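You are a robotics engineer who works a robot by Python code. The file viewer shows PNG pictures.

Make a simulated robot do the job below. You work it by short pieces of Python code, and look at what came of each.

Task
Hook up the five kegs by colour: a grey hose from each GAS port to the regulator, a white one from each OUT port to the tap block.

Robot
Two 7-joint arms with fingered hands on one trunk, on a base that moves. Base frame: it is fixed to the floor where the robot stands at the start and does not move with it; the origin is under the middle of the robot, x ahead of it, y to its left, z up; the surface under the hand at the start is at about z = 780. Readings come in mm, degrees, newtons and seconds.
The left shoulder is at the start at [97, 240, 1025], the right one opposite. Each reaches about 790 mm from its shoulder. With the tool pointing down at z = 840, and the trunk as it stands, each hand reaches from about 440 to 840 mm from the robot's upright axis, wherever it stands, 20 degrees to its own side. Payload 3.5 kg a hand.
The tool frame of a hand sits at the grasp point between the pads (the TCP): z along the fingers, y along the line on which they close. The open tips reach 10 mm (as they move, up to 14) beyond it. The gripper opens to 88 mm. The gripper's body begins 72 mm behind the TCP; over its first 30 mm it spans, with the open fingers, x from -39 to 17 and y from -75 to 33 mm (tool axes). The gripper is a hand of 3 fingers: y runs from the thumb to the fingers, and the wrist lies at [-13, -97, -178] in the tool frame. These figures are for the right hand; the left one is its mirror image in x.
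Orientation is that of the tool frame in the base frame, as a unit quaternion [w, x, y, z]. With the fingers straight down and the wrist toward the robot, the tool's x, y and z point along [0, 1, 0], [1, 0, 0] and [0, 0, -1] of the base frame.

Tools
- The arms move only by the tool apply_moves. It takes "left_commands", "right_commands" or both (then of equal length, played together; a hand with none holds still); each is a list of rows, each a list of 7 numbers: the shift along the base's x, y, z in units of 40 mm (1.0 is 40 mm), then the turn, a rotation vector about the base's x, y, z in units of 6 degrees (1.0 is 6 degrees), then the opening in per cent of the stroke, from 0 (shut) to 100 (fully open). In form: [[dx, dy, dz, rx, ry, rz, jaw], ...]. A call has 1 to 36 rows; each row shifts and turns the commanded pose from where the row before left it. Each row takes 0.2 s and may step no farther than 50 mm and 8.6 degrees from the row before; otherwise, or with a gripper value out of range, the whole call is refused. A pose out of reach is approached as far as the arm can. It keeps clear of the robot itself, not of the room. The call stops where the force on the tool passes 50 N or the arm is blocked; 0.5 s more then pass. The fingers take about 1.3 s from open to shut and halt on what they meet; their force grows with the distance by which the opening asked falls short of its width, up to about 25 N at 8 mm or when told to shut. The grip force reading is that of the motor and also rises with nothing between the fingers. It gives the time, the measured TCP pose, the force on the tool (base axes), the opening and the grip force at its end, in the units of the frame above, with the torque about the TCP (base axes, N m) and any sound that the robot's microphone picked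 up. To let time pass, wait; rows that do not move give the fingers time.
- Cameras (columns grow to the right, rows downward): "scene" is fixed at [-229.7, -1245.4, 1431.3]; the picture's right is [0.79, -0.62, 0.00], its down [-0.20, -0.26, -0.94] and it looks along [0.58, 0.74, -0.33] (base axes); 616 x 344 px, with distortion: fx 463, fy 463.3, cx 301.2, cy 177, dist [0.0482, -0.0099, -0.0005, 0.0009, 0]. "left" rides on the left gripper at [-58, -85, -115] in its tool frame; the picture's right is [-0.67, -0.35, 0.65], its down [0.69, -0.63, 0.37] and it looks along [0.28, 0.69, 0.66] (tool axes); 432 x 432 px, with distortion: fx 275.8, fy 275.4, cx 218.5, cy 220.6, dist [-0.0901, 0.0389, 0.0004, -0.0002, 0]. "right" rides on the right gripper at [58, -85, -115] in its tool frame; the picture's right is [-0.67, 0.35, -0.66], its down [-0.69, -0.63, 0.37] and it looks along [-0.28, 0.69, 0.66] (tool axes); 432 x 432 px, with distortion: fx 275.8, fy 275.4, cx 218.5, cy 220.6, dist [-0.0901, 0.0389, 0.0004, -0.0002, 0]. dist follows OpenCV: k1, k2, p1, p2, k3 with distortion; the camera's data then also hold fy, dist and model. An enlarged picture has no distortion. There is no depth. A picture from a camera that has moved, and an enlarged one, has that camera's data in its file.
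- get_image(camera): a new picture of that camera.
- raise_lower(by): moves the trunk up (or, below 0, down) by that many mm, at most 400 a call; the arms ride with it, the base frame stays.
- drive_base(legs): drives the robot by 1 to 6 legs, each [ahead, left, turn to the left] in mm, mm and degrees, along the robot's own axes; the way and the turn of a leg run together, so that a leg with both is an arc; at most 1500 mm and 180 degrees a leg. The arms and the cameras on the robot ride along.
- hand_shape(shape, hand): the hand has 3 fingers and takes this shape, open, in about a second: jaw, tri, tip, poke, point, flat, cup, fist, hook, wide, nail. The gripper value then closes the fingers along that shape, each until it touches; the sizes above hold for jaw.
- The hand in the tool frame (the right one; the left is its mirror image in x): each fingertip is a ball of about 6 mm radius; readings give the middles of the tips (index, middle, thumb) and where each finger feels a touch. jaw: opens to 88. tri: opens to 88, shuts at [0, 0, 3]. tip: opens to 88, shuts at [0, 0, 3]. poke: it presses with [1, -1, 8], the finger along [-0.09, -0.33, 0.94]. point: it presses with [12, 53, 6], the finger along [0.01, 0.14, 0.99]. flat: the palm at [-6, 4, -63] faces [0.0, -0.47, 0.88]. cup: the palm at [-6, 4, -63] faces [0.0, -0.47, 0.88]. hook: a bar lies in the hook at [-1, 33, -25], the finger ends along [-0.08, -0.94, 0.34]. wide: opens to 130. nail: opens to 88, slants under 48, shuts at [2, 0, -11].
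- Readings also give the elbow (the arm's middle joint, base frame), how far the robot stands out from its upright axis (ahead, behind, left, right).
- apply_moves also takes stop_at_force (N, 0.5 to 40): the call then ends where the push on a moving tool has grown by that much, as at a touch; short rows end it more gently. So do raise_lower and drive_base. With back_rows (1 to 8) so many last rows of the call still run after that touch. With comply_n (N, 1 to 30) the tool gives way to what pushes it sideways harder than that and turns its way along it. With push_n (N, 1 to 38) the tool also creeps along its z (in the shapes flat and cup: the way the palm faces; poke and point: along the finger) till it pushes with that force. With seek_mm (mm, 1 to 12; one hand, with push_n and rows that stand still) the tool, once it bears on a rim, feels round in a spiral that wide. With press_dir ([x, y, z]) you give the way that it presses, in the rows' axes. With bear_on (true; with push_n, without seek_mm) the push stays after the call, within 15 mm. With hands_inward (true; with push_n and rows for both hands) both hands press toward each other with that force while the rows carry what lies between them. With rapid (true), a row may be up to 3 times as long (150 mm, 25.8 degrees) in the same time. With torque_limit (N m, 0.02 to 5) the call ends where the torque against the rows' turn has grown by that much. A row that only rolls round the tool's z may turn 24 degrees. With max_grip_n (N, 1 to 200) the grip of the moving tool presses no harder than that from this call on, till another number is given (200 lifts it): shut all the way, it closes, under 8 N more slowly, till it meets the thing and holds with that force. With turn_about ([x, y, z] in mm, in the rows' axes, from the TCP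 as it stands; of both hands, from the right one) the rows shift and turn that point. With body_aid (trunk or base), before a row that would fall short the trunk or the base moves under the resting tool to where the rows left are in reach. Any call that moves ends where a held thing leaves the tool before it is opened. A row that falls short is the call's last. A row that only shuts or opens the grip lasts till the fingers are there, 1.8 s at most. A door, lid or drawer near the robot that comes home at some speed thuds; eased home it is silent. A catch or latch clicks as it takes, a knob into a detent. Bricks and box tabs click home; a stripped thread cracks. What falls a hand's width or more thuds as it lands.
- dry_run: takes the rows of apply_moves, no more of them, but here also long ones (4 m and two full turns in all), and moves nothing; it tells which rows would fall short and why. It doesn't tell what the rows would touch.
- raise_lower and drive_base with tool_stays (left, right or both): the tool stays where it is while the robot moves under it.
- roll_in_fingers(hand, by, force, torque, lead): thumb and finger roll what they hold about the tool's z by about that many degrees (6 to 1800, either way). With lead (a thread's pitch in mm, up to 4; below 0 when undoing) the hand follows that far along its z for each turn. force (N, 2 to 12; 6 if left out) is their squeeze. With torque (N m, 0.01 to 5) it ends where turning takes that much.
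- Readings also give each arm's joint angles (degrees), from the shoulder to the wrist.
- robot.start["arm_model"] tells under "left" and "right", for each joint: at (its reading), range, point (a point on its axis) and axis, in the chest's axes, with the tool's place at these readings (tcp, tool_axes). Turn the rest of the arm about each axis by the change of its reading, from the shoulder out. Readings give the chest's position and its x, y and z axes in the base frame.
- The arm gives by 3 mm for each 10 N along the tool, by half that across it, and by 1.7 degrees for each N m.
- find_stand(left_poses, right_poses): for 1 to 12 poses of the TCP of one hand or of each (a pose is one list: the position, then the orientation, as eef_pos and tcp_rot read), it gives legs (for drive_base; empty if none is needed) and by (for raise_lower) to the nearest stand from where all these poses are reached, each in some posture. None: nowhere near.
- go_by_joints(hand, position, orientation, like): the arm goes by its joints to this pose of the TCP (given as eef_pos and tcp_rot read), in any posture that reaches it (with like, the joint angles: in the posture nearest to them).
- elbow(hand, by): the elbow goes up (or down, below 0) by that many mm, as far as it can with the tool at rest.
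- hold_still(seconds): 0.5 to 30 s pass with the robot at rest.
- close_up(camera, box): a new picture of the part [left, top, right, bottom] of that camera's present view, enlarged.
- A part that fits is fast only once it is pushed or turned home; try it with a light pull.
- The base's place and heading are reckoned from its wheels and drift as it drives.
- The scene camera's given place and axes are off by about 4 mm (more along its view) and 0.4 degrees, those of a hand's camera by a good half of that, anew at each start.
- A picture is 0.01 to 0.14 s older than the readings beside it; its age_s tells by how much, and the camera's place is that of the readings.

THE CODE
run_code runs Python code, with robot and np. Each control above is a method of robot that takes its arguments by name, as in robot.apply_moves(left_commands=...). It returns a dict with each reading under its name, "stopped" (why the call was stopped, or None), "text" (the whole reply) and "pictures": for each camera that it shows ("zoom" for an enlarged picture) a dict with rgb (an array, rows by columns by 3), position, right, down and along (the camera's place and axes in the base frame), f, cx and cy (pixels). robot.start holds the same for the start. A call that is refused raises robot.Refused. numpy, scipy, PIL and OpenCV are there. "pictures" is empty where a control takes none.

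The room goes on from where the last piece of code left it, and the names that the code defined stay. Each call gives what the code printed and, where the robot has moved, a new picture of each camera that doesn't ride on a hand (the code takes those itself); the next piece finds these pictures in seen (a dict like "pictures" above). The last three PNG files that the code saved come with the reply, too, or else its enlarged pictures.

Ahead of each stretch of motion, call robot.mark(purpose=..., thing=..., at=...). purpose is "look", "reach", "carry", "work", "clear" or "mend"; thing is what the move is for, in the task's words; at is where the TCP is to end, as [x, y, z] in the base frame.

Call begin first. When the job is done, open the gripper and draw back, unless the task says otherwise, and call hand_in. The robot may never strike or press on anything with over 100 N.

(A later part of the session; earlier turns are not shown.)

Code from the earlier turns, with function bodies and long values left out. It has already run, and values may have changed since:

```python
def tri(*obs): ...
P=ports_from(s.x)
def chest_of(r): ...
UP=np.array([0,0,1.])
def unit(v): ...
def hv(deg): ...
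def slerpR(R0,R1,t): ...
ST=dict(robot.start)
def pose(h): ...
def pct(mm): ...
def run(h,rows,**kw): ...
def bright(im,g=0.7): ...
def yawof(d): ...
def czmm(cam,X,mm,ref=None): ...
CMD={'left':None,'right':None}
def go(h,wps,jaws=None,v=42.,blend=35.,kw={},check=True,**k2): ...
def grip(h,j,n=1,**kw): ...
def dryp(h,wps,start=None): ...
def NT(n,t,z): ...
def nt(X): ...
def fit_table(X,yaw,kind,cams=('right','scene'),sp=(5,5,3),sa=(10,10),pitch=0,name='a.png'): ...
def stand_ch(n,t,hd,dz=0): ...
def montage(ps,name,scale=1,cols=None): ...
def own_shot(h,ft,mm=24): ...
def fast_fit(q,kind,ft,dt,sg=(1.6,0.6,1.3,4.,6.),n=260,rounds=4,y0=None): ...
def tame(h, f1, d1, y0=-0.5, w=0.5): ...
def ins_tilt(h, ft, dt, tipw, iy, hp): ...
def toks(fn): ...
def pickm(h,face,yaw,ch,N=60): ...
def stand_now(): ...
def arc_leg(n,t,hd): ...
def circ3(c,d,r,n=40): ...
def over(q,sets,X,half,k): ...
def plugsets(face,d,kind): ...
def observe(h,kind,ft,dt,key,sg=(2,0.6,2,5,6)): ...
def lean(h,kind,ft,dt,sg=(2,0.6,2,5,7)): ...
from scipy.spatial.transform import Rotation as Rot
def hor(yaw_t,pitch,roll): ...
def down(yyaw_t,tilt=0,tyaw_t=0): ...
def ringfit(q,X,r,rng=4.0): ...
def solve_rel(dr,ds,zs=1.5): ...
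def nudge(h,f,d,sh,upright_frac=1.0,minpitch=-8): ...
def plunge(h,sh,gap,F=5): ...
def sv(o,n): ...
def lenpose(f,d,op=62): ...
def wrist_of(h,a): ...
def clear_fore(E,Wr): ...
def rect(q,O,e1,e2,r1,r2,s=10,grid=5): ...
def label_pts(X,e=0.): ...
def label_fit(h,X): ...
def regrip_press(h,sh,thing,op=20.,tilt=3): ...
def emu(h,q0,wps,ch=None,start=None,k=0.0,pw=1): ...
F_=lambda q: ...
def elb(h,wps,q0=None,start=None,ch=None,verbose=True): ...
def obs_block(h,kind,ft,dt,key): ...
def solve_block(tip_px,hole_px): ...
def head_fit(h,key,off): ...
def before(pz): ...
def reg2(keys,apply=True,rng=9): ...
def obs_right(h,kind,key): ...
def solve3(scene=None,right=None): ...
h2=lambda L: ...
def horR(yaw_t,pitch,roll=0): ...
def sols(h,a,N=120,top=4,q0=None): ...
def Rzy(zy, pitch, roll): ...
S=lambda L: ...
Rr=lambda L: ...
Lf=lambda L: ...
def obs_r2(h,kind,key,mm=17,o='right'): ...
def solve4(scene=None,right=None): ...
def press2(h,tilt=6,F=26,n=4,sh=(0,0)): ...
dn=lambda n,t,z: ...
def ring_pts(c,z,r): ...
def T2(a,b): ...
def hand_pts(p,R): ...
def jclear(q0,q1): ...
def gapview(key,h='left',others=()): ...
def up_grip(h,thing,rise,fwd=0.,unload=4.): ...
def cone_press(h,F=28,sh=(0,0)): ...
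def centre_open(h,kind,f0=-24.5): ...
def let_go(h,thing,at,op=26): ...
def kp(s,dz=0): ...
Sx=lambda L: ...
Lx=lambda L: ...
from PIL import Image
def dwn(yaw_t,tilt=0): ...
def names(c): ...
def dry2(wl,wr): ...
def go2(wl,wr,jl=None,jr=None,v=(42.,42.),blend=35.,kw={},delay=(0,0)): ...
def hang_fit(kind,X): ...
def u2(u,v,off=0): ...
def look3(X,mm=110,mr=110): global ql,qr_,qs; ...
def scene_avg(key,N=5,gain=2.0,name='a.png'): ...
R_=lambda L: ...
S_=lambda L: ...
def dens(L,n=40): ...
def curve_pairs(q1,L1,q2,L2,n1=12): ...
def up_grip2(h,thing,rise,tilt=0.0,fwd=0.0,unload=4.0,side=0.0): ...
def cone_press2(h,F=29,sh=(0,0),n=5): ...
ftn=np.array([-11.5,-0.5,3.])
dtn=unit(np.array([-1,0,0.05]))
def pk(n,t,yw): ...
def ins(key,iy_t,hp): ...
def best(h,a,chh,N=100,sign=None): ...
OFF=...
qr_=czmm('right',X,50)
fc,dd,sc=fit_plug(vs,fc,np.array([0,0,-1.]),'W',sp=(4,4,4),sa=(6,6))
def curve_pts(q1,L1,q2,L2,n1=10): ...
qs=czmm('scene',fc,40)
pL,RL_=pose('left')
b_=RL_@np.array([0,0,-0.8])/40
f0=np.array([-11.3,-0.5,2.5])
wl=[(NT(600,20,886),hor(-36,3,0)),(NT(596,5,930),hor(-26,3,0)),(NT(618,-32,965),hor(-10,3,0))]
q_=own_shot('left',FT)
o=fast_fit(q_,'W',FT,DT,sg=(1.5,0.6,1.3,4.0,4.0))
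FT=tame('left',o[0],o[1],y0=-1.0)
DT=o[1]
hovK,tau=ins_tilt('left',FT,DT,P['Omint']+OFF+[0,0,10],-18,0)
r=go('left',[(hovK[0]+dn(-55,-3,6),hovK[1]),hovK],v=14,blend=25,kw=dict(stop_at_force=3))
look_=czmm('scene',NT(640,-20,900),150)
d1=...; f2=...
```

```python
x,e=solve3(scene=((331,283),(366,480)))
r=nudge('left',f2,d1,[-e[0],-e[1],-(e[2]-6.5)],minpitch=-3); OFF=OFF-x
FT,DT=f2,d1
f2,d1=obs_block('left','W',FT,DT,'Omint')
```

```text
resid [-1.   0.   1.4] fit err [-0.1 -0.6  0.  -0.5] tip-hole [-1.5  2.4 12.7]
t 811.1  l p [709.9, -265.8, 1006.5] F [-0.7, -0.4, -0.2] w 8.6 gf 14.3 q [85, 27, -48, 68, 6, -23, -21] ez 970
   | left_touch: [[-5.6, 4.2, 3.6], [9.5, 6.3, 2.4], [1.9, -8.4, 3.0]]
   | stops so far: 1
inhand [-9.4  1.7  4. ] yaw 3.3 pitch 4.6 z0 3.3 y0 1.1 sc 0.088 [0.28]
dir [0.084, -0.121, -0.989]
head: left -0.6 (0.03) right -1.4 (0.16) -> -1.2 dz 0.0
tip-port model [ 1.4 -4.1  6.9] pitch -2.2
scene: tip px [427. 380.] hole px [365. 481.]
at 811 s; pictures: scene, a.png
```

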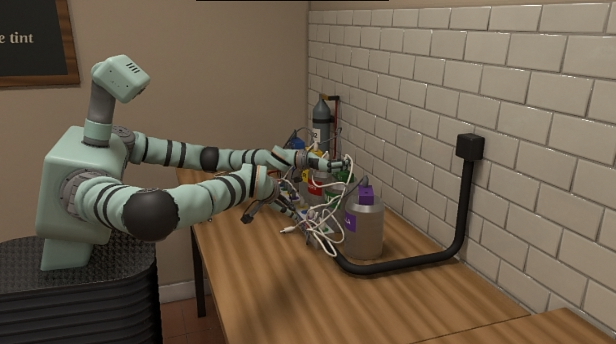

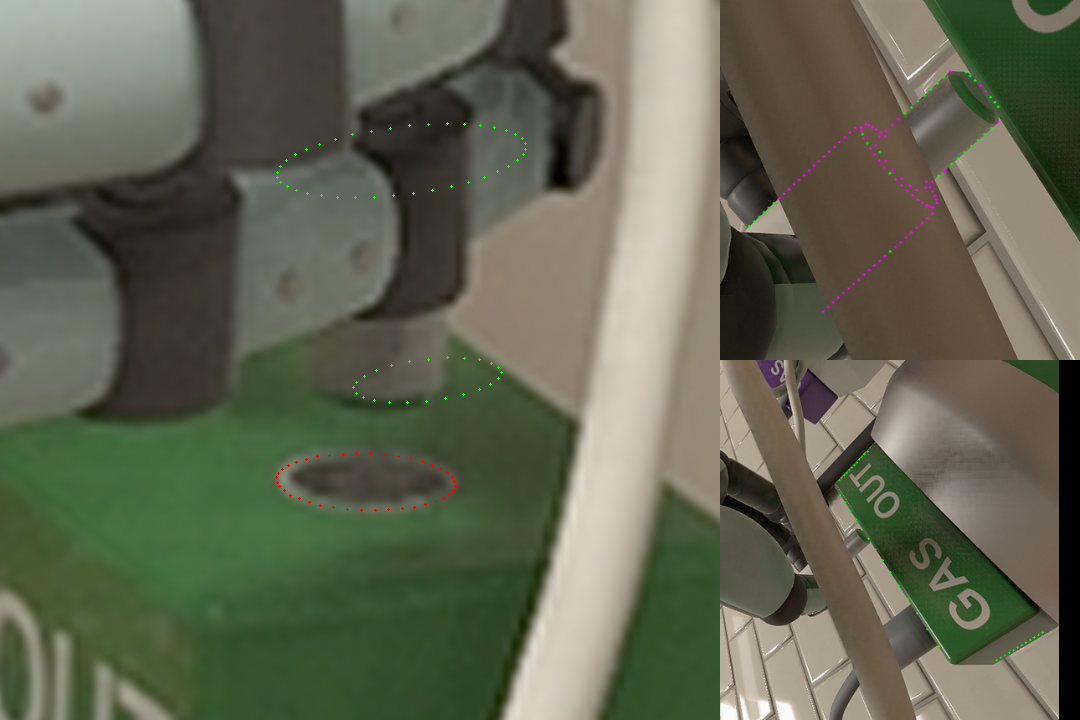

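```python
x,e=solve3(scene=((374,378),(366,480)))
pL,RL_=pose('left'); print('by earlier in-hand fit',(pL+RL_@(FT+15.6*DT)-P['Omint']-OFF).round(1),(RL_@DT).round(3))
```

```text
resid [-1.3  3.6 -0.4] fit err [-0.1 -0.4  0.  -0.3] tip-hole [ 0.1 -0.5  6.5]
by earlier in-hand fit [0.1 0.4 5.9] [-0.  0. -1.]
at 811 s; pictures: none, as the robot has not moved
```

```python
robot.mark(purpose='work',thing='white plug into the OUT port of the MINT keg',at=[float(v) for v in pose('left')[0]-[0,0,18]])
d_=plunge('left',[-0.1,0.2],6.3,F=4)
print(ST['left_ft_torque'])
gapview('Omint')
```

```text
t 813.1 stopped in row 6 (left hand): the force on the tool changed by as much as was asked; the commanded pose now lies on the row's line, as far along as the tool got l p [710.3, -266.3, 993.6] F [-0.5, -0.2, -4.1] w 8.6 gf 13.6 q [83, 26, -47, 67, 3, -22, -21] ez 954
   | left_touch: [[-6.5, 4.8, 3.4], [10.1, 5.8, 2.9], [0.2, -8.4, 2.8]]
   | stops so far: 1
depth 6.6
[0.03, 0.02, -0.04]
at 813 s; pictures: scene, a.png
```

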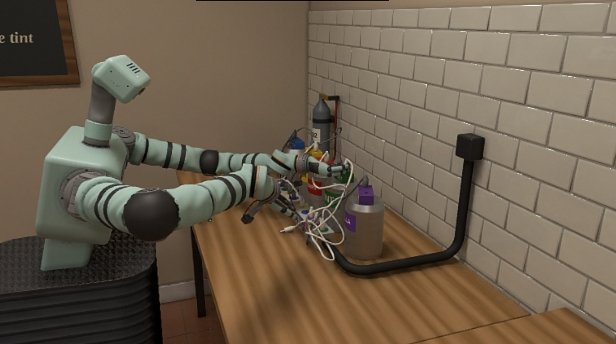

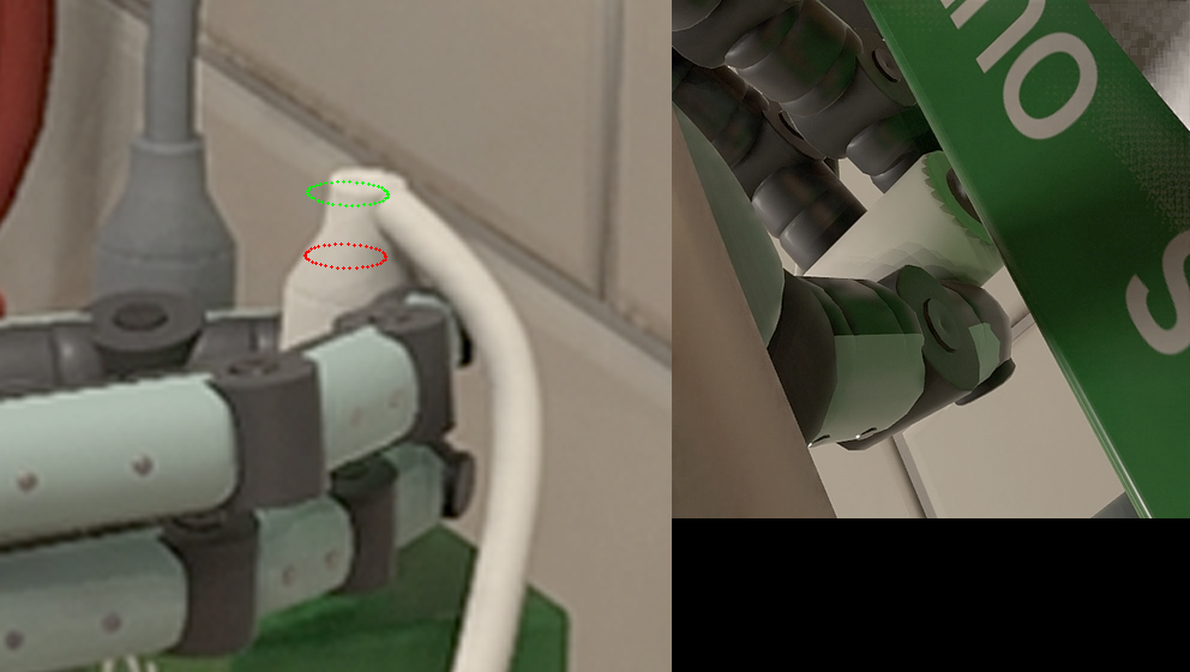

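```python
z_a=pose('left')[0][2]; b_=-hv(-18)*0.8
s_=press2('left',tilt=2.5,F=14,n=3,sh=(b_[0],b_[1]))
print(s_,'went',z_a-pose('left')[0][2],ST['left_ft_torque'])
gapview('Omint')
```

```text
t 814.5  l p [709.9, -266.0, 987.0] F [0.5, -1.8, 14.1] w 5.3 gf 24.3 q [84, 27, -49, 66, 6, -22, -21] ez 964
   | left_touch: [[-6.4, 6.0, 3.1], [8.0, 7.2, 2.8], [3.5, -7.8, 2.3]]
   | stops so far: 1
False went 6.600000000000023 [-0.13, -0.05, -0.03]
at 815 s; pictures: scene, a.png
```

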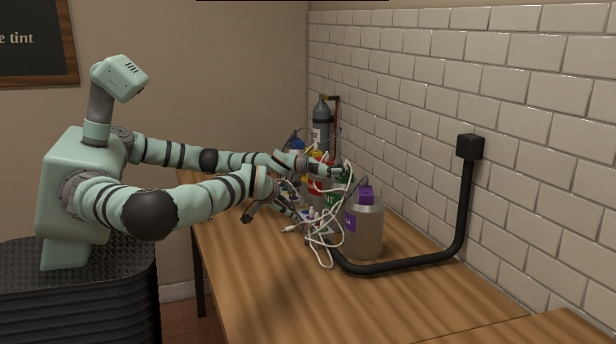

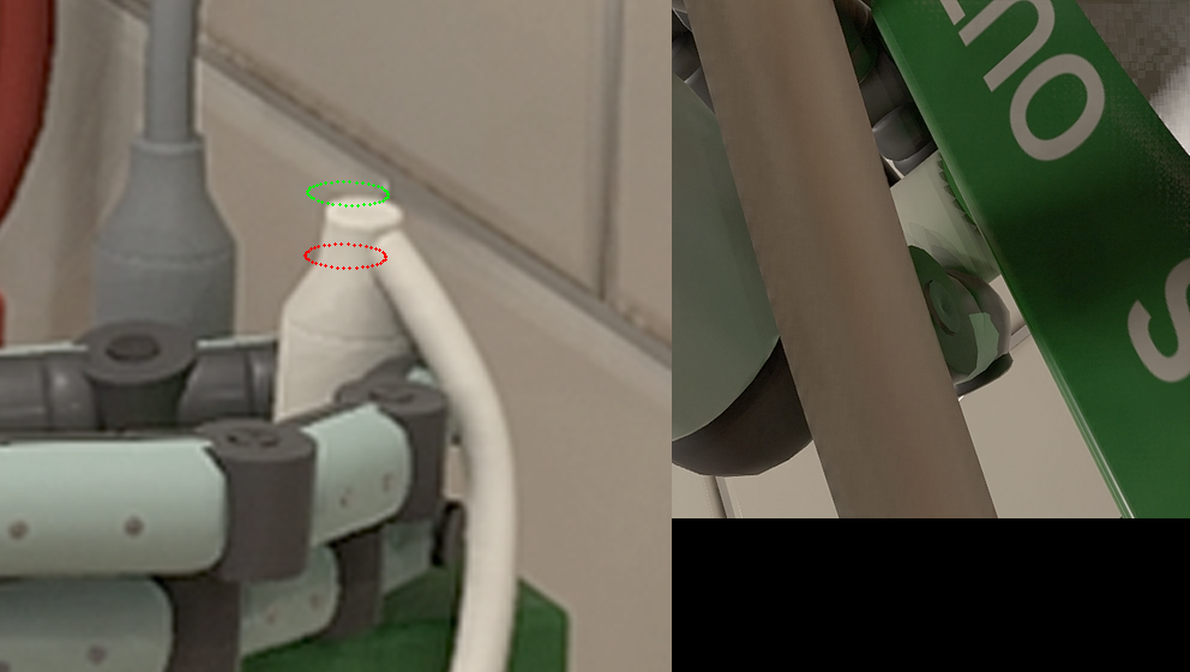

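```python
th_='white plug in the OUT port of the MINT keg'
up_grip2('left',th_,18,tilt=1.5,fwd=0.5)
print(ST['left_fingertips'])
gapview('Omint')
```

```text
t 816.2  l p [710.4, -266.0, 1001.8] F [-1.4, 3.1, -4.1] w 20.4 gf 0.1 q [87, 29, -52, 68, 14, -24, -20] ez 985
   | stops so far: 1
rose [ 0.5  0.  14.8] pitch 1.9
[[-4.5, 16.6, 2.9], [9.5, 16.4, 3.3], [0.4, -16.8, 3.5]]
at 817 s; pictures: scene, a.png
```

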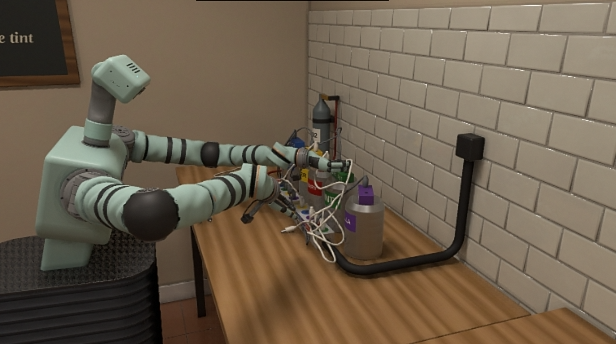

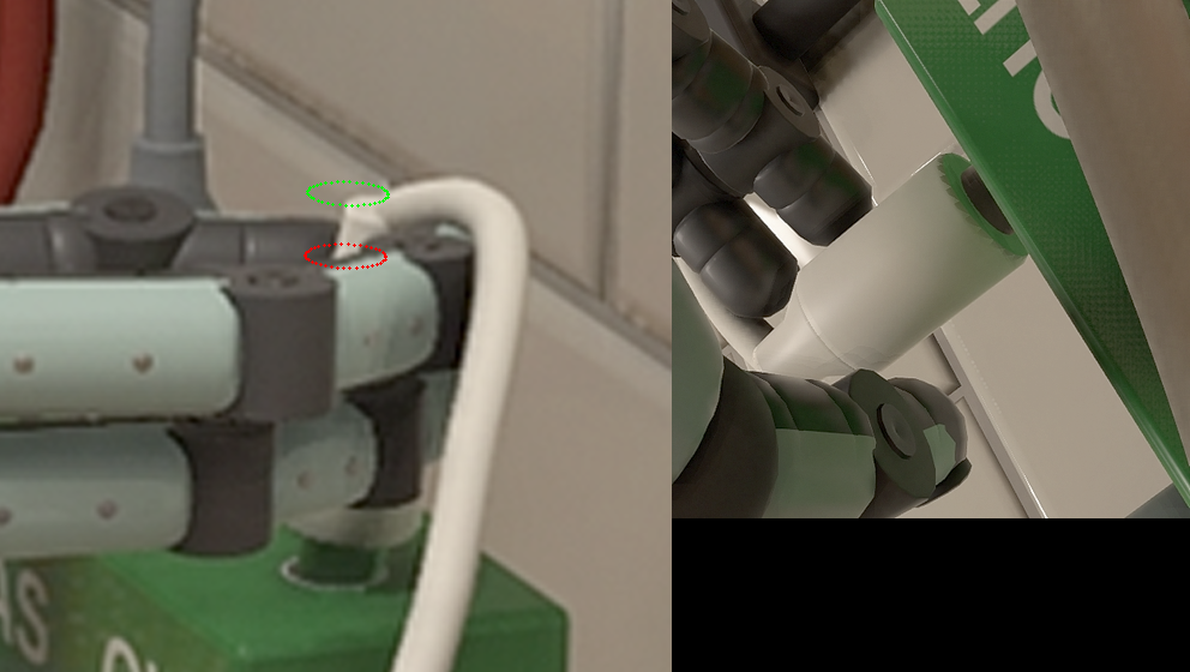

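```python
run('left',[[0,0,0.035,0,0,0,pct(17)]]); CMD['left']=None
s_=cone_press2('left',F=29,sh=(0,0)); print(s_,ST['left_ft_torque'])
gapview('Omint')
```

```text
t 817.3  l p [709.7, -266.7, 1005.2] F [-1.2, 1.3, -5.2] w 18.3 gf 0.1 q [88, 29, -52, 68, 14, -25, -20] ez 985
   | left_touch: [-, -, [-1.9, -7.1, 2.4]]
   | stops so far: 1
t 818.5  l p [709.6, -267.0, 1004.3] F [-2.7, 1.4, 0.2] w 6.7 gf 24.6 q [88, 29, -52, 68, 14, -24, -21] ez 982
   | left_touch: [[-2.5, 3.9, 3.0], [6.6, 1.2, 3.5], [0.3, -11.1, 3.1]]
   | stops so far: 1
t 820.4  l p [708.4, -267.6, 992.4] F [-2.4, -0.6, 25.3] w 0.7 gf 25.4 q [85, 27, -50, 66, 9, -22, -21] ez 967
   | left_touch: [[-5.3, 4.8, 4.5], [9.9, 3.5, 3.6], [6.2, -8.9, 2.0]]
   | heard: snap
   | stops so far: 1
True [-0.15, -0.06, -0.06]
at 821 s; pictures: scene, a.png
```

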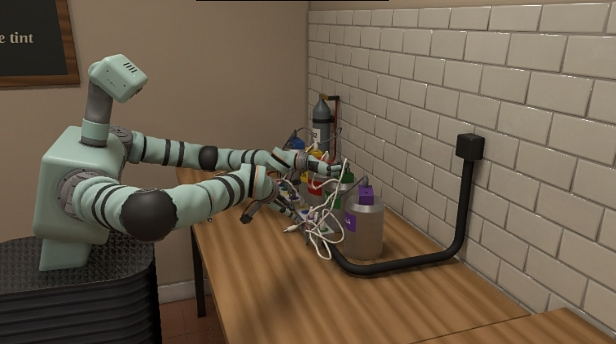

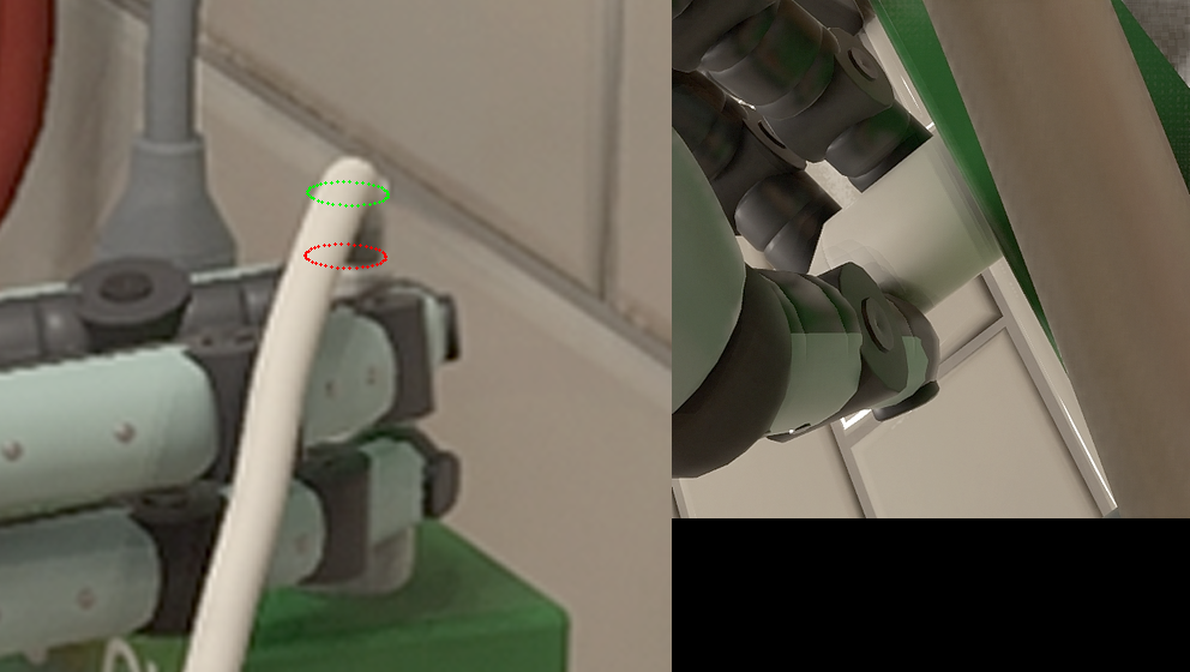

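```python
let_go('left',th_,NT(640,-10,1010),op=21)
pL,RL_=pose('left')
wl=[(pL-RL_[:,2]*50+dn(0,3,8),RL_)]
r=go('left',wl,jaws=[pct(21)],v=10,kw=dict(stop_at_force=3.5))
look3(NT(630,-50,890),150,150)
q3=czmm('scene',NT(590,-60,830),70); Image.fromarray(bright(q3['rgb'])).resize((1232,692),Image.LANCZOS).save('c.png')
```

```text
t 822.1  l p [712.5, -265.6, 996.2] F [1.8, 2.2, -0.5] w 23.8 gf 0.2 q [86, 28, -51, 67, 12, -24, -20] ez 975
   | stops so far: 1
t 824.6  l p [664.9, -248.6, 1003.4] F [-0.1, -0.7, -0.4] w 22.8 gf 0.1 q [81, 32, -48, 84, 14, -37, -18] ez 958
   | stops so far: 1
   err [-1.  -1.2 -2.5] ang 0.15 rows 7
at 825 s; pictures: scene, a.png, b.png, c.png
```

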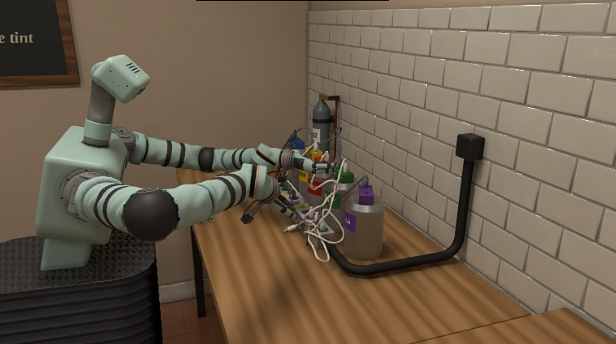

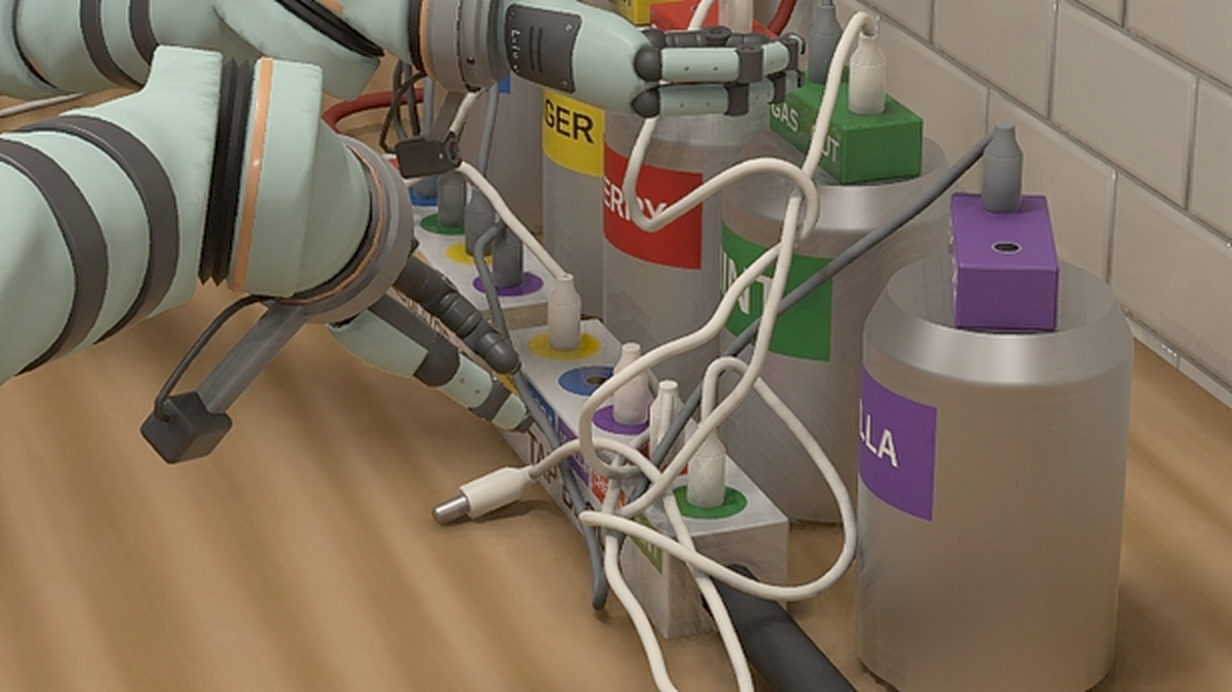

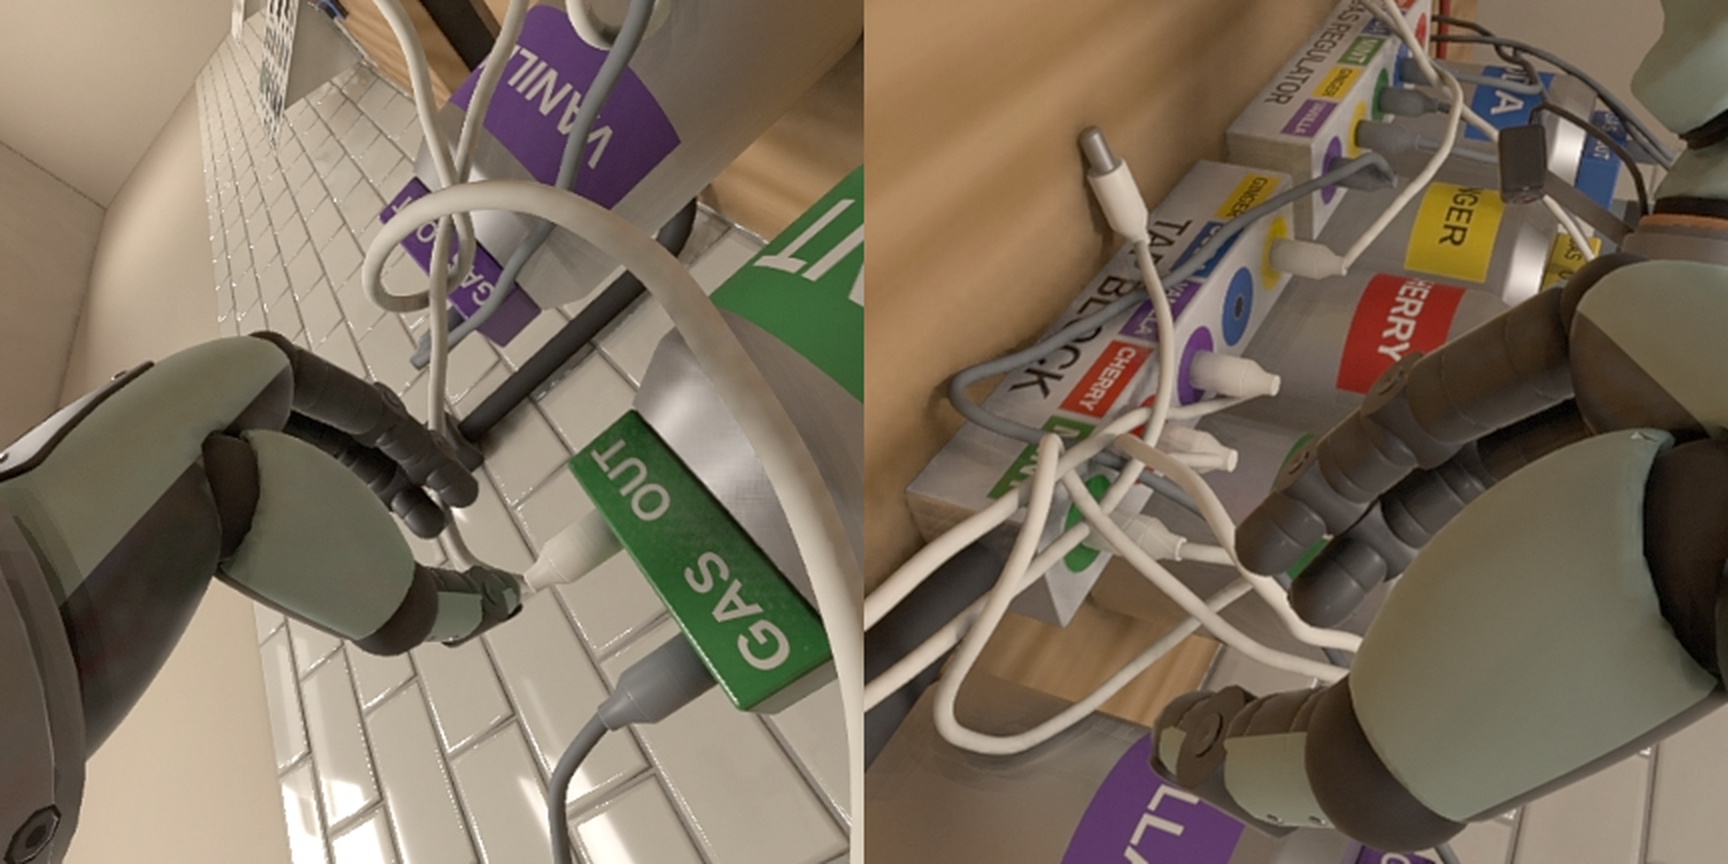

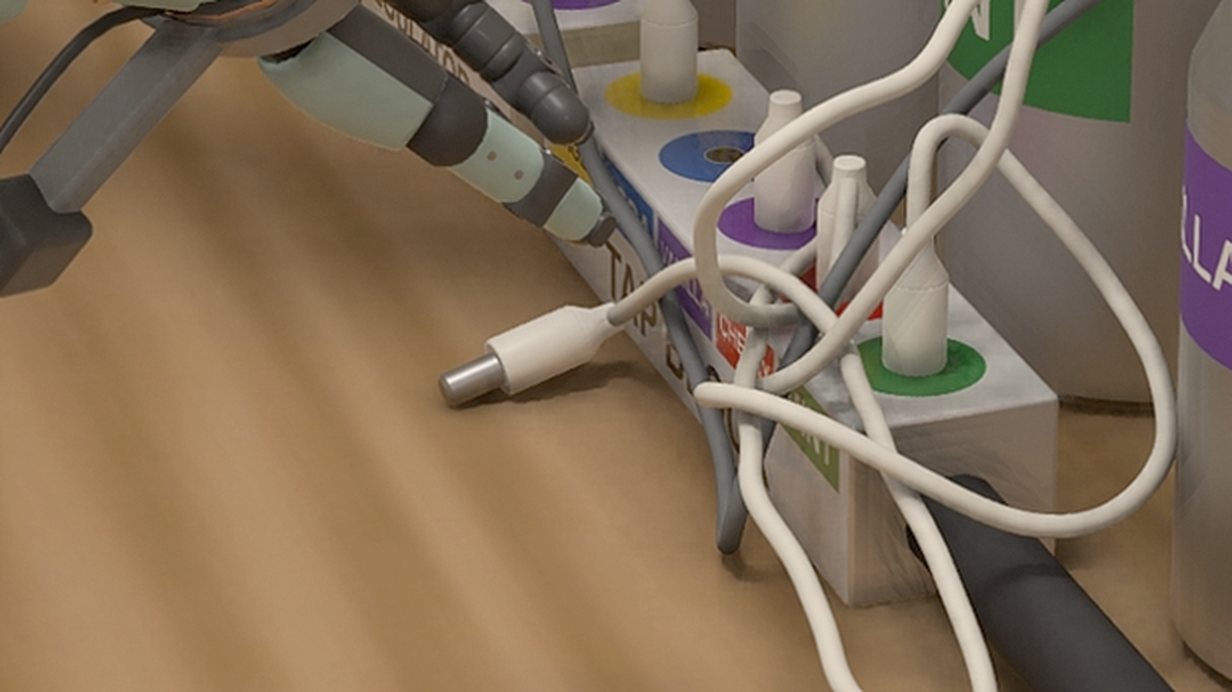

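```python
Xt,e=tri((qs,u2(440,515)),(qr_,u2(1088,133,864))); Xn,e2=tri((qs,u2(528,474)),(qr_,u2(1140,238,864))); print(nt(Xt).round(),nt(Xn).round(),e,e2)
d0=unit(Xt-Xn); print(yawof(d0)+18.6,np.degrees(np.arcsin(d0[2])))
f_,d_,ims=fit_table(Xn+35.5*d0,yawof(d0),'W',cams=('right','scene'),pitch=np.degrees(np.arcsin(d0[2])),name='a.png',sp=(6,6,4))
q3=czmm('scene',NT(600,-130,800),110); Image.fromarray(bright(q3['rgb'])).resize((1232,692),Image.LANCZOS).save('b.png')
q4=czmm('right',NT(615,-85,835),45); Image.fromarray(bright(q4['rgb'])).resize((864,864),Image.LANCZOS).save('c.png')
```

```text
[568.  18. 783.] [612.  20. 797.] [1.7, 1.7] [1.1, 1.1]
182.51145561625958 -17.21208628636394
plug [ 550.3 -174.8  792.6] nt [577.3   9.8 792.6] yaw 166.6 pitch -13.3 sc 0.45
at 825 s; pictures: a.png, b.png, c.png
```

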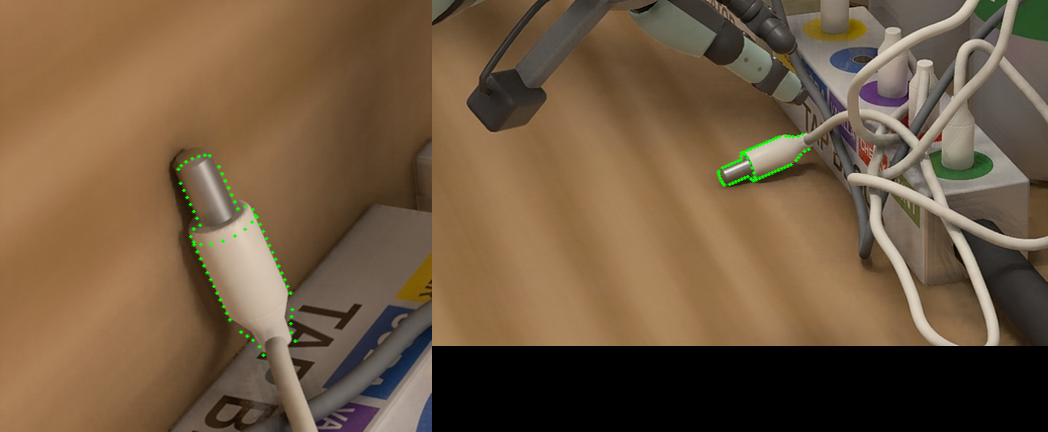

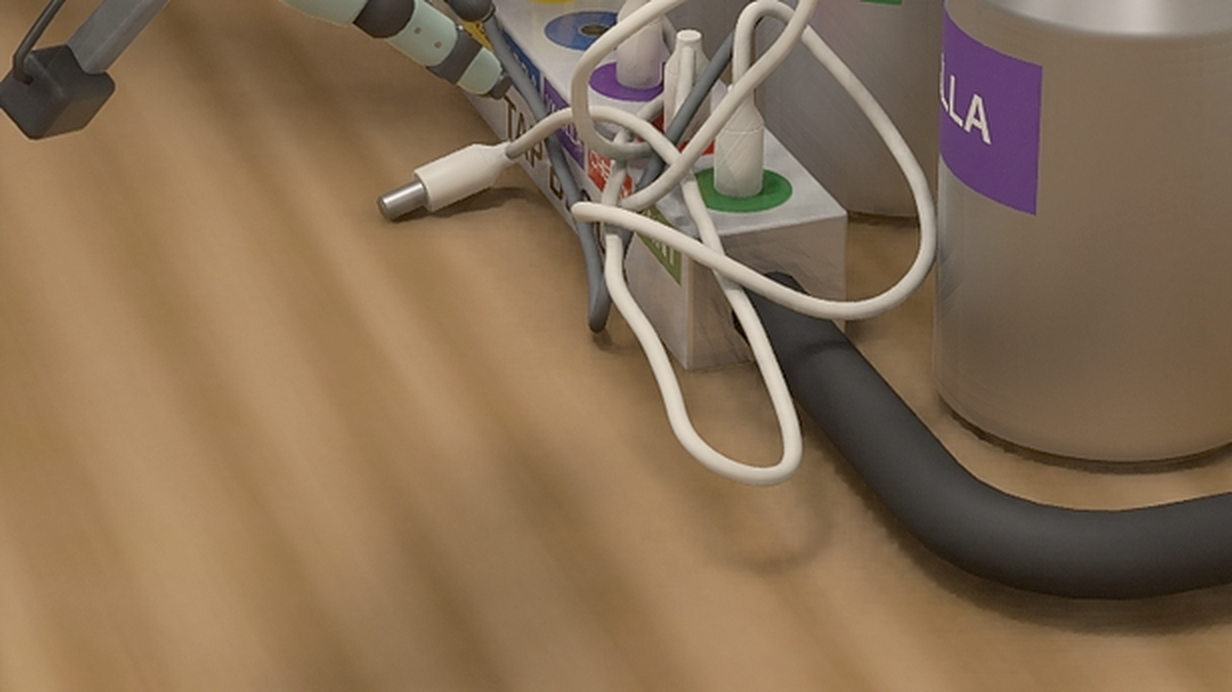

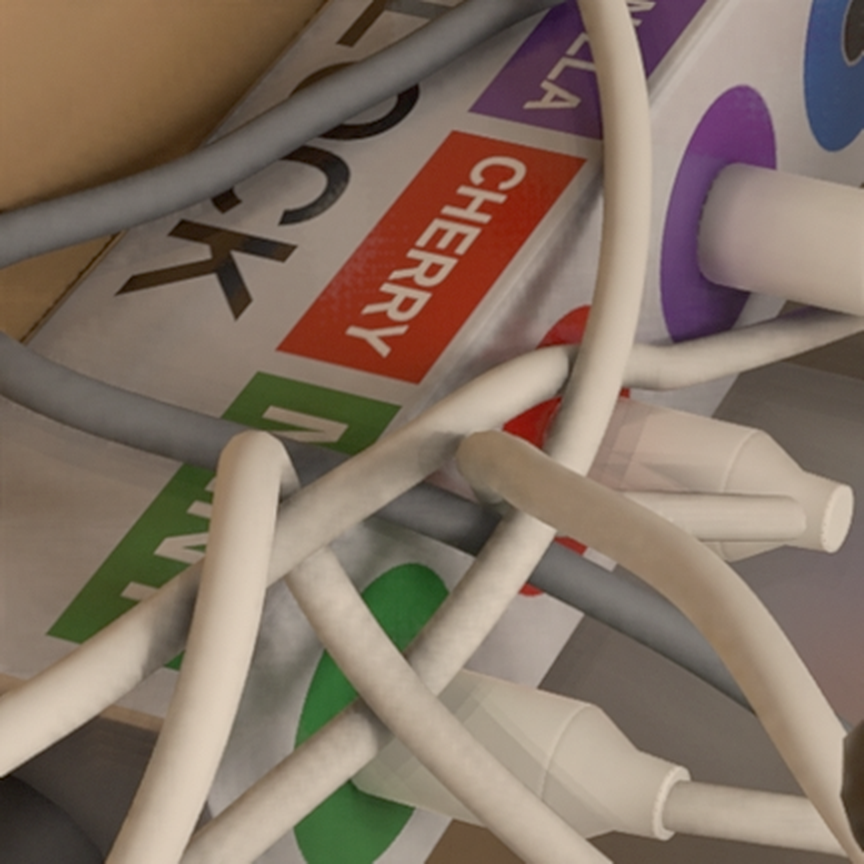

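```python
ch=chest_of(ST)
def airgrip(face,d,th=3,fx=-12.0,fz=3.2,roll=0.0):
    # left hand, pin along -x of the tool, fingers as far down as possible
    d=unit(d); y=unit(np.cross(UP,d)); 
    x=-d; z=np.cross(x,y); R=np.c_[x,y,z]
    R=R@Rot.from_euler('y',-th,degrees=True).as_matrix()
    if (R.T@d)[2]<0: R=np.c_[x,y,z]@Rot.from_euler('y',th,degrees=True).as_matrix()
    ft=np.array([fx,-0.5,fz]); return (face-R@ft,R),ft,R.T@d
fg=NT(580,15,790); dg=unit(hv(185-18.6)+UP*np.tan(np.radians(-17)))
aL,ft_,dt_=airgrip(fg,dg); print(aL[1].round(2),dt_.round(3),nt(aL[0]).round()); print(hor(5,70,0).round(2))
hov=(aL[0]-aL[1][:,2]*45,aL[1]); pL,RL_=pose('left')
wl=[(NT(605,-5,1000),slerpR(RL_,hov[1],0.12)),(NT(565,12,915),slerpR(RL_,hov[1],0.8)),hov]
hovV=ins_tilt('left',ftn,dtn,P['Ovanilla']+OFF+[0,0,9],-20,0)[0]
car=[(NT(570,60,825),hor(0,70,0)),(NT(515,165,840),hor(0,65,0)),(NT(490,20,915),hor(0,35,0)),(NT(570,-175,1000),hor(0,8,0)),(hovV[0]+dn(-50,-5,8),hovV[1]),hovV]
print(elb('left',wl+[aL]+car)); dryp('left',wl+[aL]+car)
parkR=(NT(440,-380,990),horR(-15,45)); elb('right',[parkR]); dryp('right',[parkR])
```

```text
[[ 0.9 -0.2  0.2]
 [-0.2 -1.  -0.1]
 [ 0.2  0.  -1. ]] [-1.  -0.   0.1] [591.  15. 796.]
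[[ 0.9 -0.2  0.3]
 [-0.2 -1.  -0.1]
 [ 0.3  0.  -0.9]]
  end [111.  -9. -58.   7.  -0.  -4. -11.] elbow [ 329.   72. 1047.] min clear 145 min ez 925 err 3.5 margin 5
  end [111.  -9. -62.   7.  -0.  -4.  -8.] elbow [ 329.   72. 1047.] min clear 136 min ez 916 err 3.5 margin 5
  end [111.  -9. -64.   7.  -1.  -4.  -4.] elbow [ 329.   72. 1046.] min clear 139 min ez 919 err 3.4 margin 5
  end [111.  -9. -63.   7.  -1.  -4.  -6.] elbow [ 329.   72. 1046.] min clear 130 min ez 910 err 3.5 margin 5
130.37516968317686
v 42 29 every row is in reach
left fingertips at the last pose, as now bent (base frame): [[631.0, -443.0, 1004.0], [632.0, -443.0, 1018.0], [643.0, -410.0, 1009.0]]
  end [ 75. 124. -64. 118. 157. -35. -94.] elbow [  20. -472. 1170.] min clear 305 min ez 1108 err 0.0 margin 7
  end [ 82. 123. -69. 119. 153. -36. -91.] elbow [  19. -475. 1163.] min clear 305 min ez 1110 err 0.0 margin 11
  end [ 85. 123. -72. 119. 152. -36. -90.] elbow [  19. -476. 1159.] min clear 305 min ez 1110 err 0.0 margin 12
  end [ 87. 123. -74. 119. 151. -37. -89.] elbow [  19. -477. 1158.] min clear 305 min ez 1110 err 0.0 margin 13
v 42 5 every row is in reach
right fingertips at the last pose, as now bent (base frame): [[305.0, -484.0, 985.0], [313.0, -489.0, 995.0], [287.0, -516.0, 988.0]]
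at 825 s; pictures: scene
```

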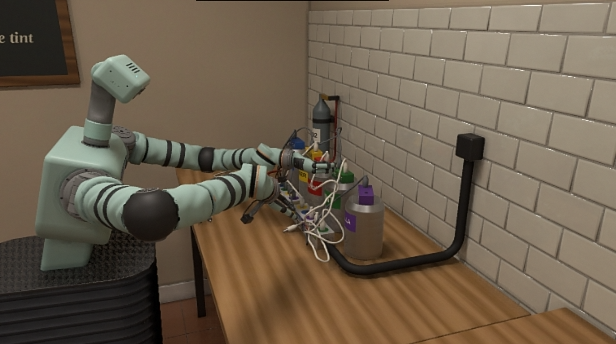

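```python
for st in((-15,-40,-10),(-5,-60,-12),(0,-80,-12),(0,-40,-18)):
    chh=stand_ch(*st); print(st)
    for iy in(-8,0): print('  ',iy,best('left',ins('Ovanilla',iy,0),chh))
print(ST['stands out'],ST['robot x, y, heading'])
print(nt(P['Ovanilla']).round(),nt(P['Gvanilla']).round())
```

```text
(-15, -40, -10)
   -8  [104, 39, -82, 76, 1, -28, 22] m62 c244 | [131, 32, -128, 76, 145, 38, -114] m19 c244 |
   0  [107, 36, -86, 76, 9, -41, 26] m59 c244 | [133, 28, -129, 76, 161, 44, -127] m3 c244 |
(-5, -60, -12)
   -8  [82, 38, -48, 85, 24, -34, -26] m59 c179 | [131, 40, -127, 85, 145, 42, -120] m19 c244 |
   0  [86, 37, -54, 85, 15, -45, -8] m59 c194 | [135, 34, -132, 85, 158, 49, -128] m6 c244 |
(0, -80, -12)
   -8  [73, 33, -33, 89, 33, -39, -46] m55 c133 | [130, 44, -126, 89, 143, 42, -123] m21 c244 |
   0  [78, 35, -43, 90, 19, -47, -20] m54 c158 | [136, 38, -133, 90, 156, 51, -128] m8 c244 |
(0, -40, -18)
   -8  [69, 32, -27, 91, 30, -44, -45] m53 c118 | [132, 46, -129, 91, 148, 46, -126] m16 c244 |
   0  [73, 32, -33, 91, 18, -52, -26] m53 c130 | [136, 40, -134, 91, 160, 54, -132] m4 c244 |
[759.0, 256.0, 368.0, 576.0] [-14.8, 54.9, -22.5]
[ 739. -199.  975.] [ 758. -157.  975.]
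at 825 s; pictures: none, as the robot has not moved
```

```python
robot.mark(purpose='reach',thing='free plug of the white vanilla hose',at=[float(x) for x in aL[0]])
r=go('left',wl,jaws=[pct(22),pct(23),pct(23)],v=30,blend=30)
f_,d_,ims=fit_table(fg,yawof(dg),'W',cams=('left','scene'),pitch=-17,name=None,sp=(5,5,3))
f_b,d_b,ims2=fit_table(fg,yawof(dg),'W',cams=('left','right'),pitch=-17,name=None,sp=(5,5,3))
montage([np.array(i) for i in ims+ims2],'a.png',1)
look3(NT(600,-10,830),90,90); Image.open('a.png').save('c.png'); montage([np.array(i) for i in ims+ims2],'a.png',1)
```

```text
t 828.7  l p [553.4, -171.3, 838.2] F [0.3, 0.5, 0.6] w 22.8 gf 0.0 q [78, 36, -45, 86, 94, -79, -8] ez 950
   | stops so far: 1
   err [-1.  -0.  -1.5] ang 0.30 rows 18
plug [ 557.1 -167.8  788.7] nt [581.5  18.6 788.7] yaw 166.3 pitch -13.9 sc 0.51
plug [ 557.6 -168.8  787.3] nt [582.3  17.9 787.3] yaw 166.2 pitch -13.6 sc 0.45
at 829 s; pictures: scene, b.png, c.png, a.png
```

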